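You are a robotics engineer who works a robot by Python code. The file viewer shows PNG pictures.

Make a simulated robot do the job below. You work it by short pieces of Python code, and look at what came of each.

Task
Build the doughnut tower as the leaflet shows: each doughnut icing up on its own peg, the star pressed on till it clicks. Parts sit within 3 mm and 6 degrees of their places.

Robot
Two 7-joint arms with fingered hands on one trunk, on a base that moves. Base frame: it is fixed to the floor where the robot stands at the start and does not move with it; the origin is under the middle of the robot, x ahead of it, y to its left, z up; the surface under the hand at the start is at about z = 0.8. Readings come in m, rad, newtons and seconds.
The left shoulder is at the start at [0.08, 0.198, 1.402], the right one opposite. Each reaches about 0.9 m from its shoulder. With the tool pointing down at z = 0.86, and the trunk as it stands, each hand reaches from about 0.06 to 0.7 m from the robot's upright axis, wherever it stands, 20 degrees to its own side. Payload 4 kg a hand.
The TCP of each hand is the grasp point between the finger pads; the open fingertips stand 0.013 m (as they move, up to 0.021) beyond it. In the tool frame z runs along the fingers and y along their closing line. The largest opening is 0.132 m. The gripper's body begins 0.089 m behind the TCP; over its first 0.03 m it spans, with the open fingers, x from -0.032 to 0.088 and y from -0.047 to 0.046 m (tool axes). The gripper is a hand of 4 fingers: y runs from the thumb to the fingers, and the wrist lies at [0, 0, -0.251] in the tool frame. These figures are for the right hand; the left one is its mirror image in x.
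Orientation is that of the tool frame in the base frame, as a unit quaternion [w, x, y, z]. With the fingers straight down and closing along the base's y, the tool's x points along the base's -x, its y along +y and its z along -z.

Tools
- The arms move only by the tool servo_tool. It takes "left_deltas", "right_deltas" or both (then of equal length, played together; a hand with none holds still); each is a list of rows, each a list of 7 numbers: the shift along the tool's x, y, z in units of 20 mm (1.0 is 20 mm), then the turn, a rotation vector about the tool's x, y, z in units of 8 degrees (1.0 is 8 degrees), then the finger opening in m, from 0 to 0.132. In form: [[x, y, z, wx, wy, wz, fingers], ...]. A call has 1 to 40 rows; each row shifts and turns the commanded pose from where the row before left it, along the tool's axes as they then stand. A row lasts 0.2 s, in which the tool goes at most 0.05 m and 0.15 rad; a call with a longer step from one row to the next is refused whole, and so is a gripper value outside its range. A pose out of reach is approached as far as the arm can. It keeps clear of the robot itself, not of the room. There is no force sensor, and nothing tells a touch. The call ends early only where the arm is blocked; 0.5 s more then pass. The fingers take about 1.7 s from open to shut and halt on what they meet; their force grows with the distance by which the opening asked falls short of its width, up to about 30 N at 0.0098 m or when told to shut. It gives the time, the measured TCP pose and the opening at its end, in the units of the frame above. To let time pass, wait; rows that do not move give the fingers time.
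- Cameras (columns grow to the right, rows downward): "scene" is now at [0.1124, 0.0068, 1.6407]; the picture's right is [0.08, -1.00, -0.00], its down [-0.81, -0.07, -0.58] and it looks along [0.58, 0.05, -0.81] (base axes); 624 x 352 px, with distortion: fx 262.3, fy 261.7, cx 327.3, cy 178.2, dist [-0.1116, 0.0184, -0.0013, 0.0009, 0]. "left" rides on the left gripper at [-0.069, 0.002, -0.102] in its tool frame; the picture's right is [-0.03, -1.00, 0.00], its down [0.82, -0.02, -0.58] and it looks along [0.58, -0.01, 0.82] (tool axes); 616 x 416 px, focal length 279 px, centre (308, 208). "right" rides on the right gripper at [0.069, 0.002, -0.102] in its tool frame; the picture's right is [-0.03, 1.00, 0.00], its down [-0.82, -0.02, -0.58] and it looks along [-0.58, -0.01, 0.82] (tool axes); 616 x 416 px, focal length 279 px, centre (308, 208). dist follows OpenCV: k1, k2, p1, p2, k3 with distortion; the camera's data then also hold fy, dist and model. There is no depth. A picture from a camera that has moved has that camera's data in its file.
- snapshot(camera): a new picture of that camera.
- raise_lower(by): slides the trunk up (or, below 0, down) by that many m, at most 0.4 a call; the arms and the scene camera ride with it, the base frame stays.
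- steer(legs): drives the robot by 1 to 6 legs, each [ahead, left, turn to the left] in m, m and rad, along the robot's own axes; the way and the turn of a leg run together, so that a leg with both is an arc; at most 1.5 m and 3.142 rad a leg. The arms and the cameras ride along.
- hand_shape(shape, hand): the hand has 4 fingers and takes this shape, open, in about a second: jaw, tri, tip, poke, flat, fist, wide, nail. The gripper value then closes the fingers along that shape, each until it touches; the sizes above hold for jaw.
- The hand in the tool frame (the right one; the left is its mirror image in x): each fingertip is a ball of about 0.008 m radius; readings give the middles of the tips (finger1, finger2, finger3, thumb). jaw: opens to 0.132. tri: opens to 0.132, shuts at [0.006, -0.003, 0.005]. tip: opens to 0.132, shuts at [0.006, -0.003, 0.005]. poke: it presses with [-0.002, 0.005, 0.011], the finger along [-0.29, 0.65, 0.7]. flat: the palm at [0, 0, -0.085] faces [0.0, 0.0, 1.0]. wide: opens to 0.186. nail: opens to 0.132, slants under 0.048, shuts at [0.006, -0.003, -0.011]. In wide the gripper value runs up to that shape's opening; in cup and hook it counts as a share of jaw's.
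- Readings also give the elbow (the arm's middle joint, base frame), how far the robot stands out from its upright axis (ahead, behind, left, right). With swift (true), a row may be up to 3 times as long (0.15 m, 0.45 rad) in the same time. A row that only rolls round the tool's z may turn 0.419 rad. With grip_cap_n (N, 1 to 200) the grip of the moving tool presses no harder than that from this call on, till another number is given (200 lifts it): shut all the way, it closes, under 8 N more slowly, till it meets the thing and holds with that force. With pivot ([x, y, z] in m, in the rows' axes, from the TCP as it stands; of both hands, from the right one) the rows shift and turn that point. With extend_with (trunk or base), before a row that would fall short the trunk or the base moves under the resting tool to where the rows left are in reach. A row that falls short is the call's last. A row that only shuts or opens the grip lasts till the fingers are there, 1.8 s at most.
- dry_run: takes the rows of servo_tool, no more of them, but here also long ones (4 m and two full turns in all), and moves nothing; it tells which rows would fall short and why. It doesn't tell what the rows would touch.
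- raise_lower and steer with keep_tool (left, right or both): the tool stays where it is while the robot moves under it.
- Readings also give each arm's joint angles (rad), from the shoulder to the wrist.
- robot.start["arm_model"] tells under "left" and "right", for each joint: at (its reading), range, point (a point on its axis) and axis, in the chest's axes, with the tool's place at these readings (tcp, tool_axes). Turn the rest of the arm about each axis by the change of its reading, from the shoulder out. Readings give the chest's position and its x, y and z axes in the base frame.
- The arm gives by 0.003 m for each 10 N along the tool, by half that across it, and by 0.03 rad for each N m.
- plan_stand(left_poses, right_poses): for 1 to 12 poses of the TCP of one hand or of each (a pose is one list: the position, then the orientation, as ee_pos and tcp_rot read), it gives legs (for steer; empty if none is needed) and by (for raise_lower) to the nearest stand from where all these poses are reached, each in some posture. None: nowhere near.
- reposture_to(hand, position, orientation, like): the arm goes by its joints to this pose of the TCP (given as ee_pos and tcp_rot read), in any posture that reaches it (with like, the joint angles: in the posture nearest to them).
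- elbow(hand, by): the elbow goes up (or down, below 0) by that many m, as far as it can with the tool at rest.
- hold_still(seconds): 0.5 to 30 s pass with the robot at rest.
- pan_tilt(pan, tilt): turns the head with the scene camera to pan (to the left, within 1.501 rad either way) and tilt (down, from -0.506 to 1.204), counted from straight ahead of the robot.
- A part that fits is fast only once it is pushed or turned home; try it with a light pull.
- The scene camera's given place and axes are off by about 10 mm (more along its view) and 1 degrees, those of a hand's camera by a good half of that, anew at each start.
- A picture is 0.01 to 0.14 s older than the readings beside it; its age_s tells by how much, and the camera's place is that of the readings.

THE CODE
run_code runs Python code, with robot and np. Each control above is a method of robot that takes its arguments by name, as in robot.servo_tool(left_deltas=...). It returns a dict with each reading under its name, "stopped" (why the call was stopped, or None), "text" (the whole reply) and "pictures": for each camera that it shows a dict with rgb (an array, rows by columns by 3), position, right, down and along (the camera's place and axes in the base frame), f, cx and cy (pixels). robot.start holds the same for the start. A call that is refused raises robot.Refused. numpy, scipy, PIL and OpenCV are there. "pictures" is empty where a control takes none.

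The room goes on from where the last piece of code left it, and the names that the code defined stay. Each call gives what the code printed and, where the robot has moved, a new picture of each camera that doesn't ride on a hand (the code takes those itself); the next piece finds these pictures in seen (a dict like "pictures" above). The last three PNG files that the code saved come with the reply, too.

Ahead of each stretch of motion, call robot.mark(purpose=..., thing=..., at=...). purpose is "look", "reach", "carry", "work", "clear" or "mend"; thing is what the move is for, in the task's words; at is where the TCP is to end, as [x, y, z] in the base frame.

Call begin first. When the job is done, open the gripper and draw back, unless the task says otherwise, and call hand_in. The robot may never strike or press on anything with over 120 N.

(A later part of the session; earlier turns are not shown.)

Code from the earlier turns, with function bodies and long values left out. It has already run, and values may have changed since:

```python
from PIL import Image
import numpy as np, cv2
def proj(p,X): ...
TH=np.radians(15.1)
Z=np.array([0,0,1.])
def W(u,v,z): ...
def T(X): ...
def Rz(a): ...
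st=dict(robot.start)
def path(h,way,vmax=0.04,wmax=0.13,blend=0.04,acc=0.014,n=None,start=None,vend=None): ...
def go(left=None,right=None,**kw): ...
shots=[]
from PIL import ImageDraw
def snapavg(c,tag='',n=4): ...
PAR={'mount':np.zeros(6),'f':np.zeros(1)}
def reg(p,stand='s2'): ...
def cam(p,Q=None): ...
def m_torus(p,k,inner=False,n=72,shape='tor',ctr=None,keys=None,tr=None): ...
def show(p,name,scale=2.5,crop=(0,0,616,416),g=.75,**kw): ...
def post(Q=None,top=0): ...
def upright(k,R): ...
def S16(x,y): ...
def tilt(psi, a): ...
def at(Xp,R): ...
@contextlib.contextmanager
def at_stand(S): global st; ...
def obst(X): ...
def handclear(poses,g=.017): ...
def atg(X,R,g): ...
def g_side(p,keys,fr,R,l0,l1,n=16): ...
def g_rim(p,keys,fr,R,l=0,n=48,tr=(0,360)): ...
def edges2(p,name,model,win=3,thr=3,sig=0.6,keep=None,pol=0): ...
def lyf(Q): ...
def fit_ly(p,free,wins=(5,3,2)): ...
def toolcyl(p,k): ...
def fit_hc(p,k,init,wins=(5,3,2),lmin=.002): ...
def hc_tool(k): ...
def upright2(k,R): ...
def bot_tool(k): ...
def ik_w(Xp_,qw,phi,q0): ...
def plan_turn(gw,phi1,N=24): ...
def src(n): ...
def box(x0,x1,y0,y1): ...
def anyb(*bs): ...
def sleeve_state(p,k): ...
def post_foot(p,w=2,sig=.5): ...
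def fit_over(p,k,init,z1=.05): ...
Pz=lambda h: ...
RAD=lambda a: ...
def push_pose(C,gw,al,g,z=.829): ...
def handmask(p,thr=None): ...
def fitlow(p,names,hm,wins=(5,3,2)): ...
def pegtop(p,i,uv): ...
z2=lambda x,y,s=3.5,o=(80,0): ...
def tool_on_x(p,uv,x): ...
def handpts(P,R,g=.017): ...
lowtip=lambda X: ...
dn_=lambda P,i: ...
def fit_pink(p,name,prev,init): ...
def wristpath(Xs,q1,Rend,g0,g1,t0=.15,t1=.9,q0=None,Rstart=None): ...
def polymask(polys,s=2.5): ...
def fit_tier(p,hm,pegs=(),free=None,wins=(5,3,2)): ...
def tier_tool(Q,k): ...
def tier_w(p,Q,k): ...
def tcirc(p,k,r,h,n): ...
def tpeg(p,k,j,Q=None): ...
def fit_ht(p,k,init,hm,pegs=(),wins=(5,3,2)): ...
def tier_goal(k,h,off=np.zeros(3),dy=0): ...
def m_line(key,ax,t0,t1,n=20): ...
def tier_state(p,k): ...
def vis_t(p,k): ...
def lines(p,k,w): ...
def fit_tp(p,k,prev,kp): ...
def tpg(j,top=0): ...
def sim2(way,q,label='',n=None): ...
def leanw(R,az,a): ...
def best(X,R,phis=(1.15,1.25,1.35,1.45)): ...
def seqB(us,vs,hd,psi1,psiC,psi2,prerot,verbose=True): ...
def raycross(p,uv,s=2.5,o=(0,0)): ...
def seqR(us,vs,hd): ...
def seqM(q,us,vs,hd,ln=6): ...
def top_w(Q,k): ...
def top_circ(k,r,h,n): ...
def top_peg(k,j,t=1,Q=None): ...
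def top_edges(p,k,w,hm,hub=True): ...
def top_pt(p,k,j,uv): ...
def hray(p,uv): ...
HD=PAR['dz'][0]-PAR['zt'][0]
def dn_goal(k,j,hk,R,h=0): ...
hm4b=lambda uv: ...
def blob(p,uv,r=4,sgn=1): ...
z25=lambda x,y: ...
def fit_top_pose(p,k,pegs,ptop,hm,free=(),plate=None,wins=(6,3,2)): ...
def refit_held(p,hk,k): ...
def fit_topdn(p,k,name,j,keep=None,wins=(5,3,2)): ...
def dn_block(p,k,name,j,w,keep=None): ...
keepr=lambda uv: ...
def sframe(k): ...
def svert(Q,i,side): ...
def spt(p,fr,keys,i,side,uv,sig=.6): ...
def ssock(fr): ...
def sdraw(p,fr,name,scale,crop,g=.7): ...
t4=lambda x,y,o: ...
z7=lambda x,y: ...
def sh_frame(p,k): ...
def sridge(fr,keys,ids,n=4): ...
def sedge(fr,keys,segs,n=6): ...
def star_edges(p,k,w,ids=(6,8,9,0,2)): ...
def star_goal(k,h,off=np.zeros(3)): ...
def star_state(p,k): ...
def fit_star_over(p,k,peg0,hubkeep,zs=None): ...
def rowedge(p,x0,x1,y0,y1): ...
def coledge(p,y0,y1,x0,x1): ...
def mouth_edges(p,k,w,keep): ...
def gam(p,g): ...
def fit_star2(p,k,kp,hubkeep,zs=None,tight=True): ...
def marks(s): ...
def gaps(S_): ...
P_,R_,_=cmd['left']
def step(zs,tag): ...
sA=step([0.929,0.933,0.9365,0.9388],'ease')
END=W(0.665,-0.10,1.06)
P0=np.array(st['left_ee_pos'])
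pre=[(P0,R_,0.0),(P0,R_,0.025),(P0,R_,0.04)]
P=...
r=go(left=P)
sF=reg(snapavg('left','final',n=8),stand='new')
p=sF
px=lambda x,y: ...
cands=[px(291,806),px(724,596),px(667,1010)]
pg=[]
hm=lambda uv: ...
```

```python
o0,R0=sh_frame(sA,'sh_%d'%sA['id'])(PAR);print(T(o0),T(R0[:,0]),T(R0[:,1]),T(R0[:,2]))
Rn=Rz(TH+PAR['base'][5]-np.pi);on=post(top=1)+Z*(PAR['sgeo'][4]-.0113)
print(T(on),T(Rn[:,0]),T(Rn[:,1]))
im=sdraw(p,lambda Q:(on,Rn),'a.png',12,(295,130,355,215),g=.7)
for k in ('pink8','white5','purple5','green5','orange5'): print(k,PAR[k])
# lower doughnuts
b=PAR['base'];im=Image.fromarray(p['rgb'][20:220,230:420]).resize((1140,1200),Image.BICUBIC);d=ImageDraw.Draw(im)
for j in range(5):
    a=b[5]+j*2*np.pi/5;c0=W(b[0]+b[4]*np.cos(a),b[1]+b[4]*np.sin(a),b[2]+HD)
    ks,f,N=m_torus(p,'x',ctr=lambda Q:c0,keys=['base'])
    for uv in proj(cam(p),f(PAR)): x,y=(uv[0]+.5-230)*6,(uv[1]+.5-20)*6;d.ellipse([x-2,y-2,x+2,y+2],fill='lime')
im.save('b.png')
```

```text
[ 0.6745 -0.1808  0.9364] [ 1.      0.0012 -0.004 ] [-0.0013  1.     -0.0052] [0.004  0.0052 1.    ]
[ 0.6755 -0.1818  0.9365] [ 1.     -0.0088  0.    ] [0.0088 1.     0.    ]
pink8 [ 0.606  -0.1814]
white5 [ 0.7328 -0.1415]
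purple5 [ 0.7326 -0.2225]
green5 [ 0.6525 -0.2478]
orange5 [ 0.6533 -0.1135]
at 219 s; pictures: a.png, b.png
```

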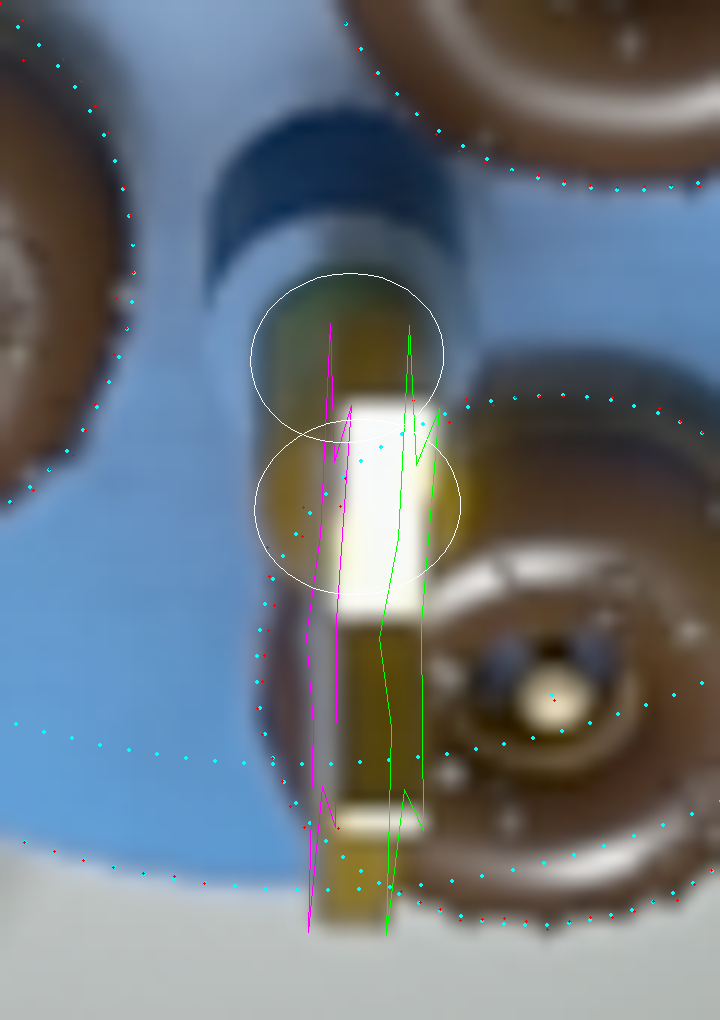

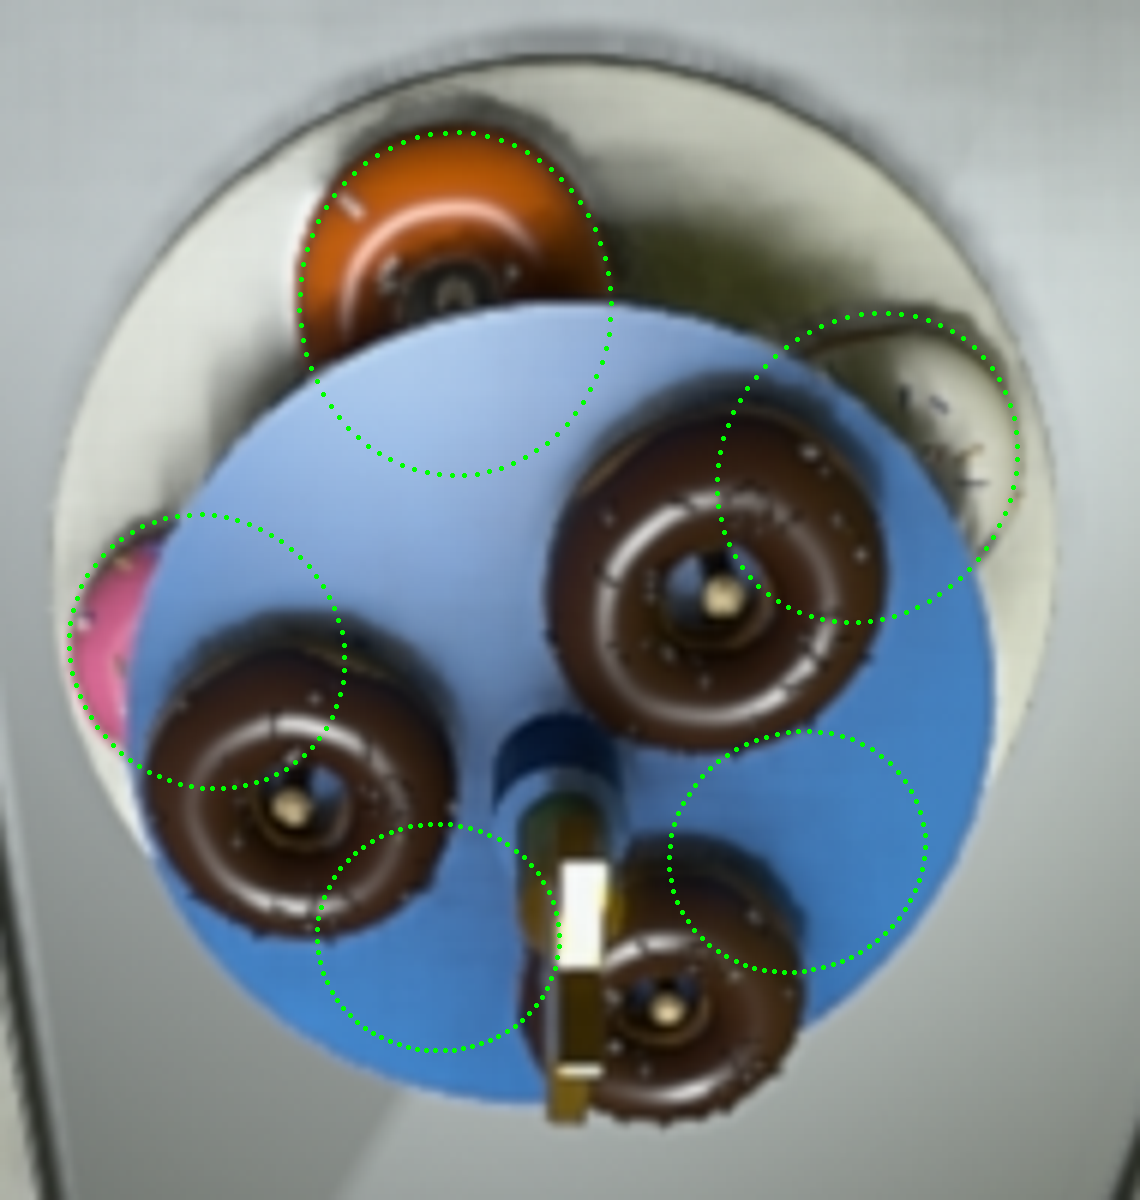

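```python
sc=snapavg('scene','finalscene',n=12);rr=snapavg('right','finalright',n=8)
Image.fromarray(sc['rgb'][175:250,222:302]).resize((1200,1125),Image.BICUBIC).save('a.png')
Image.fromarray(rr['rgb']).resize((1232,832),Image.BICUBIC).save('b.png')
Image.fromarray(sc['rgb'][190:320,235:410]).resize((1400,1040),Image.BICUBIC).save('c.png')
```

```text
at 219 s; pictures: a.png, b.png, c.png
```

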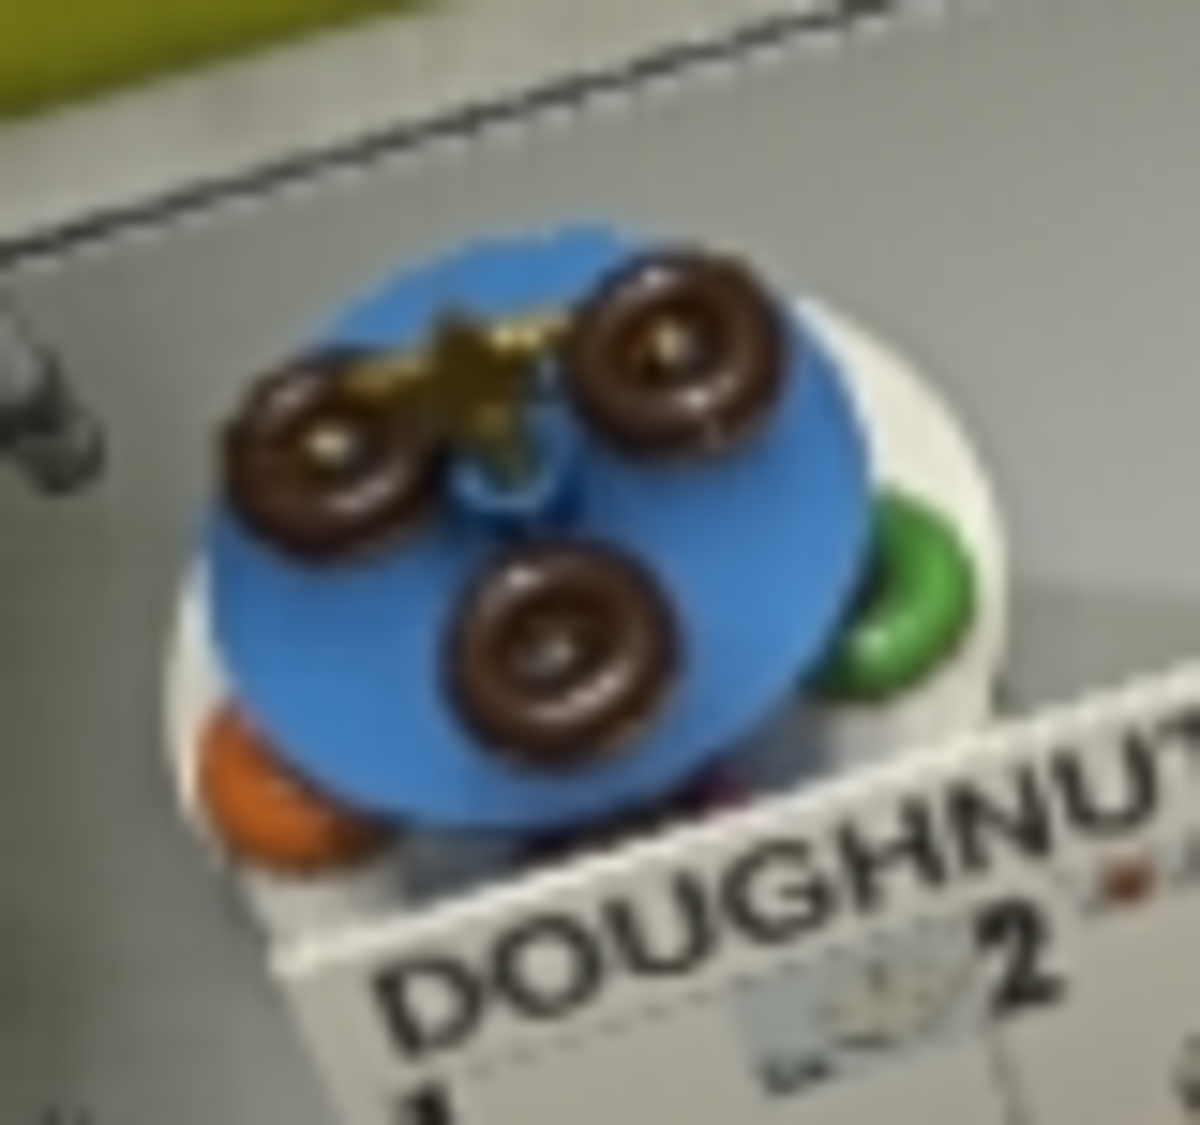

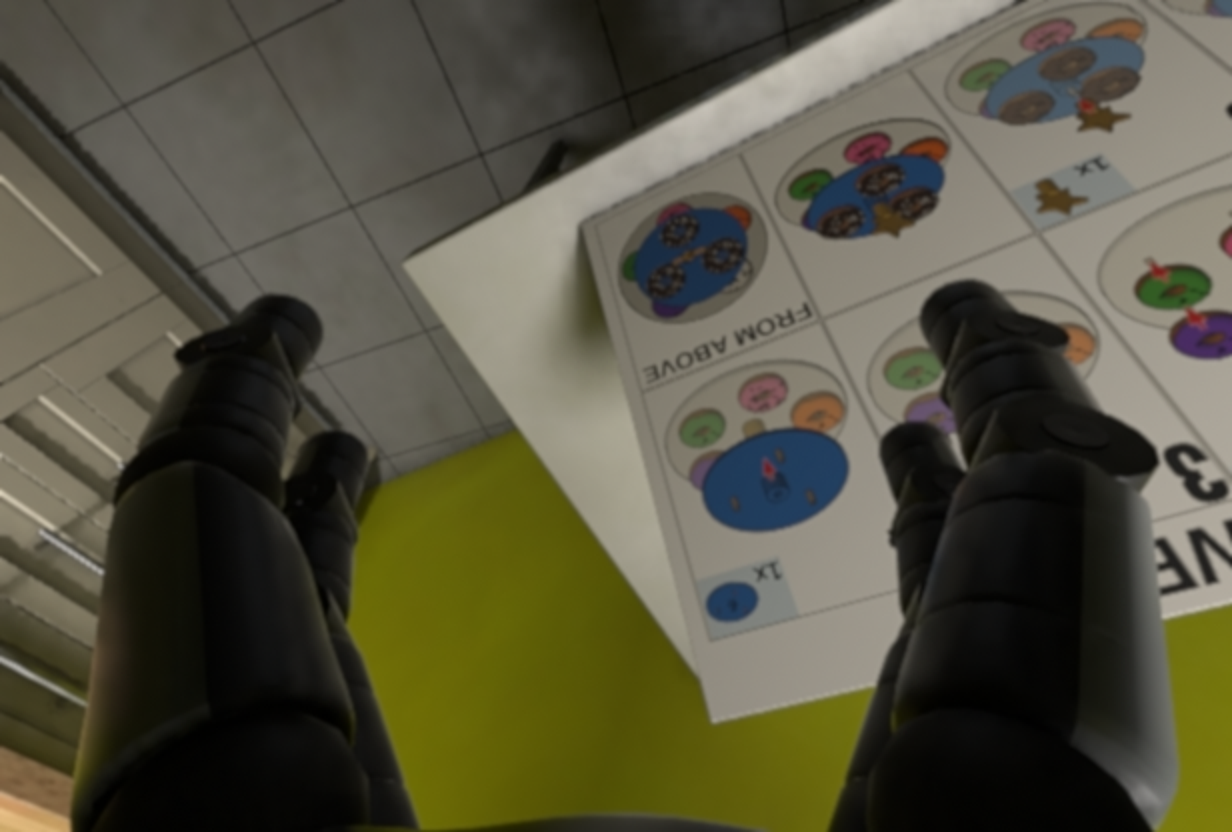

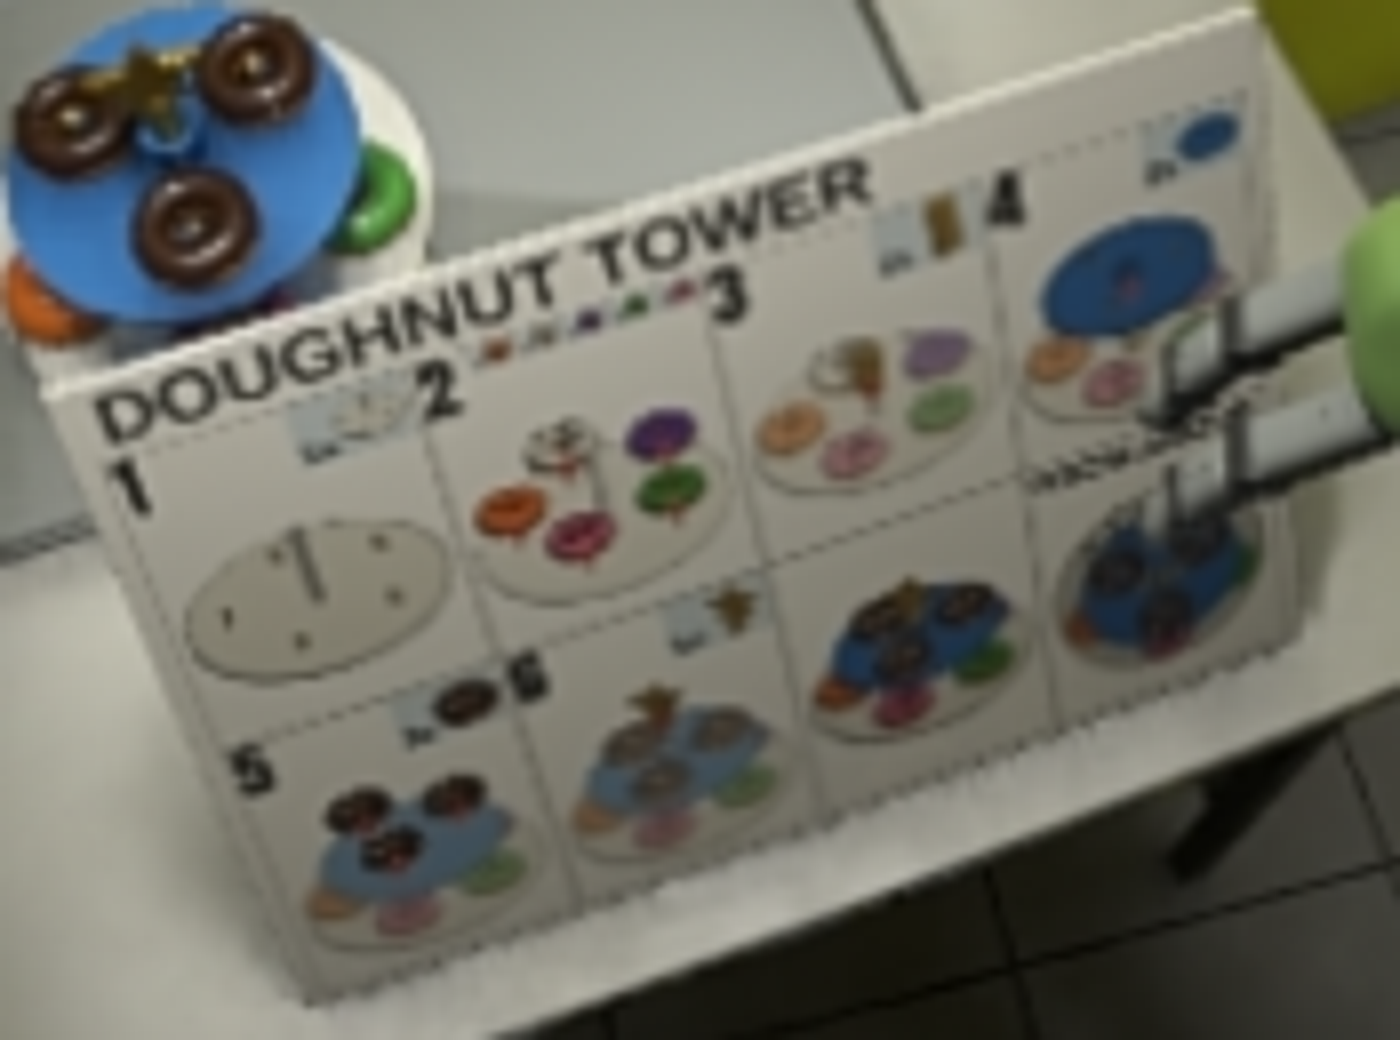

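```python
L=[v for k,v in globals().items() if isinstance(v,list) and len(v)>50 and isinstance(v[0],dict) and 'rgb' in v[0]]
SH=L[0] if L else None
import cv2
for s in SH[45:]:
    hsv=cv2.cvtColor(s['rgb'],cv2.COLOR_RGB2HSV).astype(int)
    pu=((hsv[...,0]>128)&(hsv[...,0]<150)&(hsv[...,1]>110)&(hsv[...,2]>25)).sum();gr=((hsv[...,0]>48)&(hsv[...,0]<70)&(hsv[...,1]>110)&(hsv[...,2]>40)).sum()
    print(s['id'],s.get('tag'),s.get('cam'),s['st']['time'],'reg' if 'k' in s else '',pu,gr)
```

```text
45 grip sleeve left 90.5 reg 0 0
46 sleeve over post left 93.7 reg 276 750
47  scene 93.7  55 98
48 above sleeve 3 left 96.3 reg 717 745
49  scene 96.3  73 93
50 above lying sleeve left 100.1 reg 0 65
51 above lying sleeve 2 left 104.3 reg 0 55
52 around lying sleeve left 105.8 reg 0 0
53 pinch sleeve left 107.3 reg 0 0
54 sleeve lifted left 108.8 reg 0 51
55 sleeve over post left 116.9 reg 89 1254
56 sleeve at post top left 118.1 reg 107 1443
57 sleeve threaded left 119.6 reg 30 1547
58 sleeve low left 121.1 reg 1147 691
59 behind pink left 123.9 reg 782 3627
60 pink pushed left 125.4 reg 414 4702
61 pink pushed 2 left 126.7 reg 491 4870
62 pink pushed 3 left 128.7 reg 2414 5359
63 ring check left 130.2 reg 1843 3088
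64 above hub left 133.4 reg 0 0
65 at hub left 134.7 reg 0 0
66 tier lifted left 137.3 reg 0 0
67 tier beside post left 140.2 reg 48 0
68 tier over post left 142.7 reg 44 0
69 tier threaded left 144.4 reg 44 0
70 tier seated left 147.1 reg 43 0
71 tier released left 150.4 reg 33 25
72 after drive left 153.0 reg 0 0
73 above brown1 left 156.9 reg 0 0
74 grip brown1 left 159.0 reg 0 0
75 brown1 over peg left 163.1 reg 0 1
76 brown1 released left 165.6 reg 0 0
77 above brown2b left 168.4 reg 0 0
78 grip brown2b left 171.0 reg 0 0
79 brown2 over peg left 175.0 reg 0 77
80 brown2 low left 176.7 reg 0 0
81 brown2 released left 178.1 reg 0 0
82 above brown3 left 181.7 reg 0 0
83 grip brown3 left 184.4 reg 0 0
84 brown3 over peg left 188.2 reg 9 0
85 brown3 released left 191.1 reg 11 0
86 above star left 194.8 reg 0 0
87 around star left 196.4 reg 0 0
88 star lifted left 198.7 reg 0 0
89 star over post left 201.5 reg 0 0
90 star at tip left 202.4 reg 0 0
91 star entered left 203.7 reg 0 0
92 star pressed left 205.1 reg 0 0
93 leaflet right 205.1  373 429
94 star pressed 2 left 206.2 reg 0 0
95 star pull 1 left 207.1 reg 0 0
96 star pull 2 left 207.8 reg 0 0
97 pull avg left 207.8  0 0
98 star pull 3 left 208.6 reg 0 0
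99 star clear left 209.4 reg 0 0
100 in a left 211.0 reg 0 0
101 in b left 211.5 reg 0 0
102 in c left 211.9 reg 0 0
103 in d left 213.0 reg 0 0
104 ease left 214.3 reg 0 0
105 pull2 left 215.0 reg 0 0
106 final left 219.0 reg 0 0
107 finalscene scene 219.0  2 48
108 finalright right 219.0  376 429
at 219 s; pictures: none, as the robot has not moved
```

```python
b=PAR['base'];M=Image.new('RGB',(1848,1248))
for n,i in enumerate((63,70,71,85)):
    s=shots[i];im=Image.fromarray((255*(s['rgb']/255.)**.7).astype(np.uint8)).resize((924,624),Image.BICUBIC);d=ImageDraw.Draw(im)
    for j in range(5):
        a=b[5]+j*2*np.pi/5;c0=W(b[0]+b[4]*np.cos(a),b[1]+b[4]*np.sin(a),b[2]+HD)
        ks,f,N=m_torus(s,'x',ctr=lambda Q:c0,keys=['base'])
        for uv in proj(cam(s),f(PAR)): x,y=(uv[0]+.5)*1.5,(uv[1]+.5)*1.5;d.ellipse([x-1,y-1,x+1,y+1],fill='yellow')
    M.paste(im,(924*(n%2),624*(n//2)))
M.save('a.png')
# scene: project model, align by the three brown pegs
K=np.array([[262.3,0,327.3],[0,261.7,178.2],[0,0,1]]);D=np.array([-0.1116,0.0184,-0.0013,0.0009,0])
Rc=np.array([sc['right'],sc['down'],sc['along']]);pr=lambda X:cv2.projectPoints((np.atleast_2d(X)-sc['position'])@Rc.T,np.zeros(3),np.zeros(3),K,D)[0][:,0]
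pxs=lambda x,y:np.array([222+x/15-.5,175+y/15-.5])
obs=np.array([pxs(552,652),pxs(668,345),pxs(326,443)]);mod=pr(np.array([top_peg('tope',j) for j in range(3)]));off=(obs-mod).mean(0);print(obs-mod)
im=Image.fromarray(sc['rgb'][175:250,222:302]).resize((1200,1125),Image.BICUBIC);d=ImageDraw.Draw(im)
t=np.linspace(0,2*np.pi,60);Rr=PAR['tor'][0]+PAR['tor'][1]
for j in range(5):
    a=b[5]+j*2*np.pi/5;c0=W(b[0]+b[4]*np.cos(a),b[1]+b[4]*np.sin(a),b[2]+HD)
    for uv in pr(c0+Rr*np.c_[np.cos(t),np.sin(t),0*t])+off: x,y=(uv[0]+.5-222)*15,(uv[1]+.5-175)*15;d.ellipse([x-2,y-2,x+2,y+2],fill='red')
for uv in pr(post()+b[3]*np.c_[np.cos(t),np.sin(t),0*t])+off: x,y=(uv[0]+.5-222)*15,(uv[1]+.5-175)*15;d.ellipse([x-2,y-2,x+2,y+2],fill='red')
im.save('b.png')
```

```text
[[-0.0805  1.4098]
 [ 0.2547  1.2155]
 [ 0.046   1.2248]]
at 219 s; pictures: a.png, b.png
```

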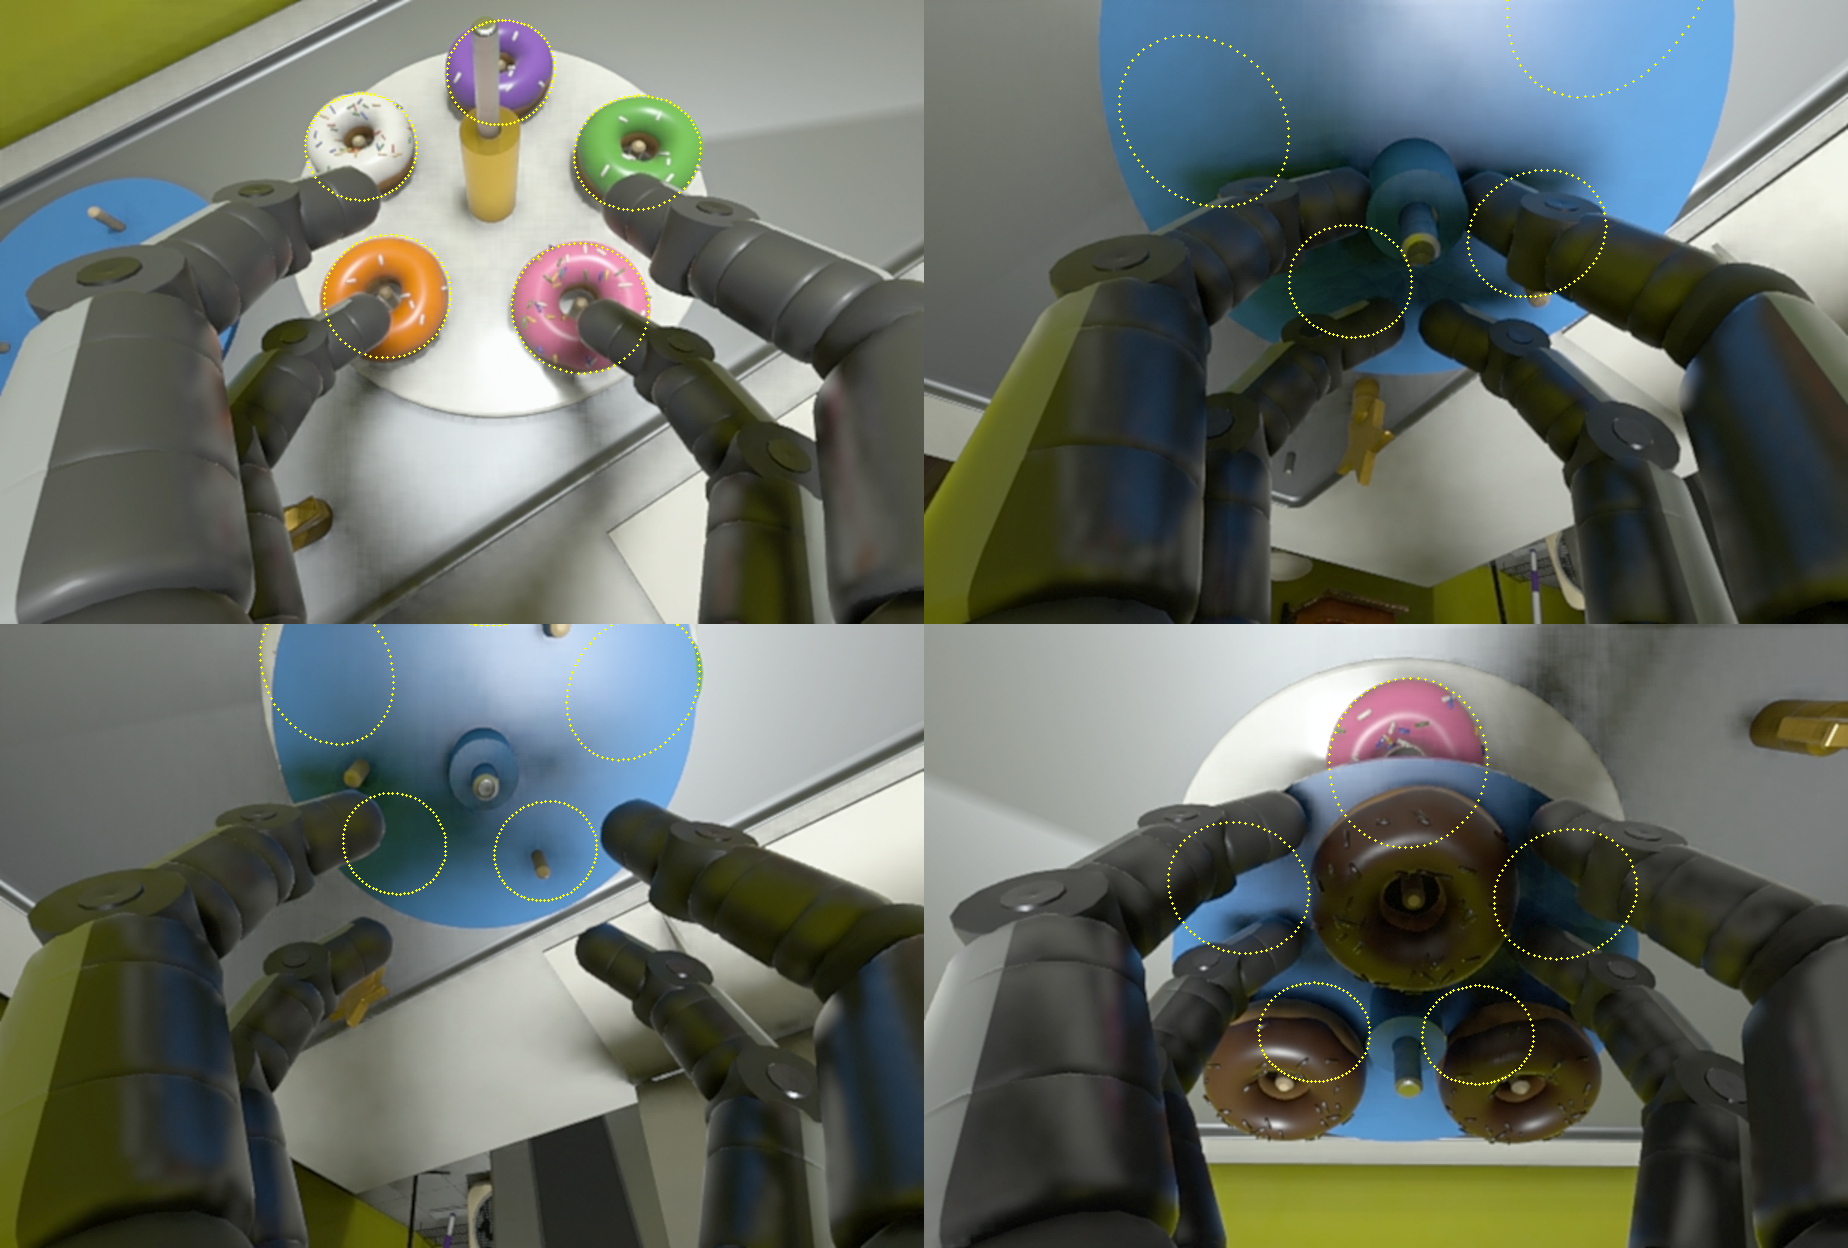

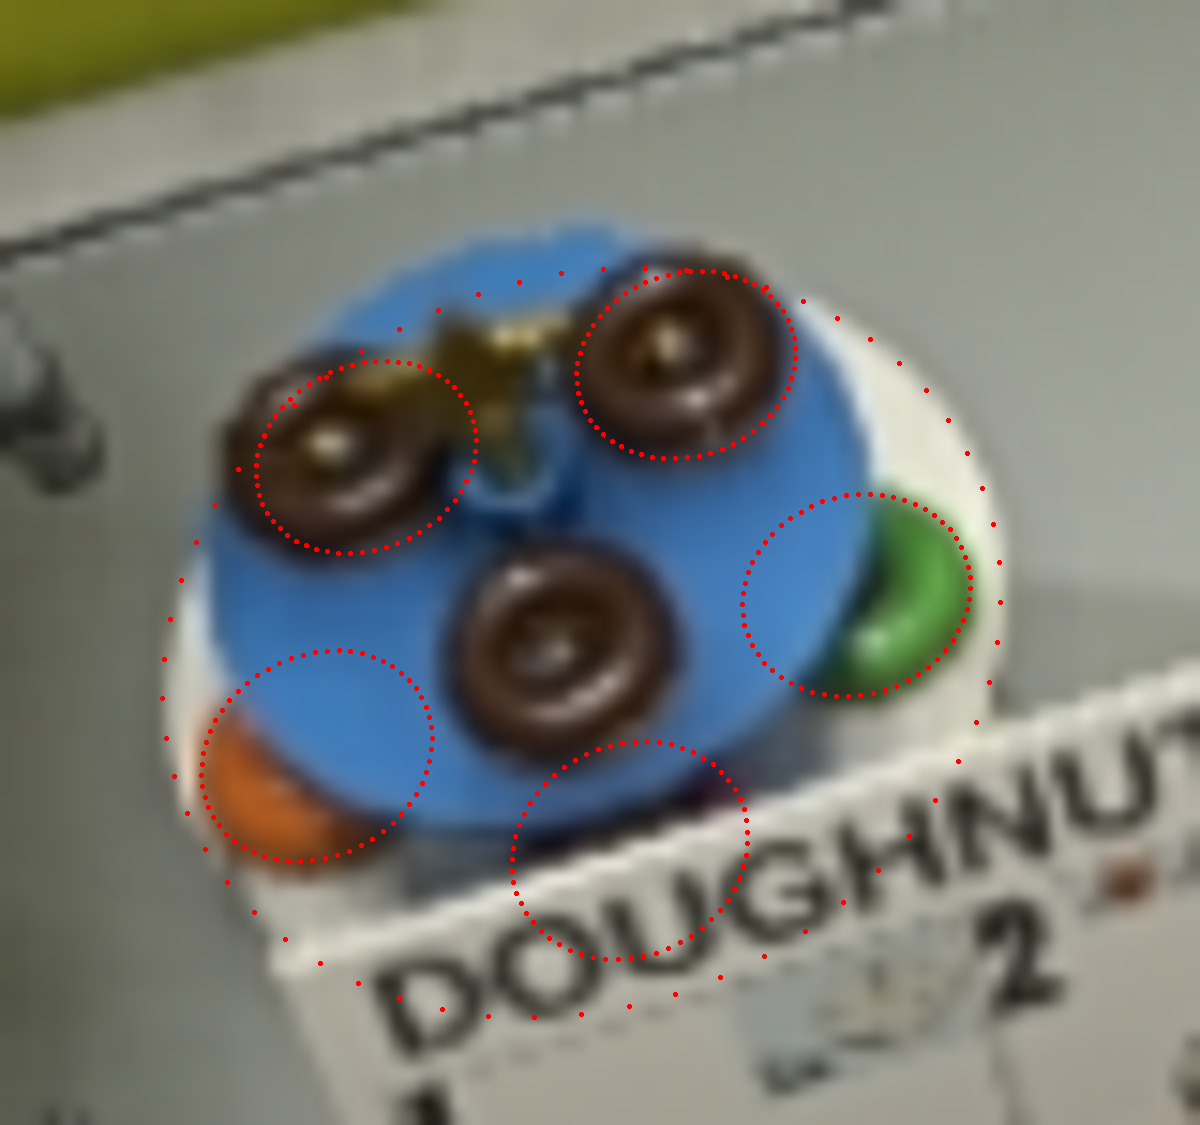

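Request:
hand_in()

```text
Handed in.
```

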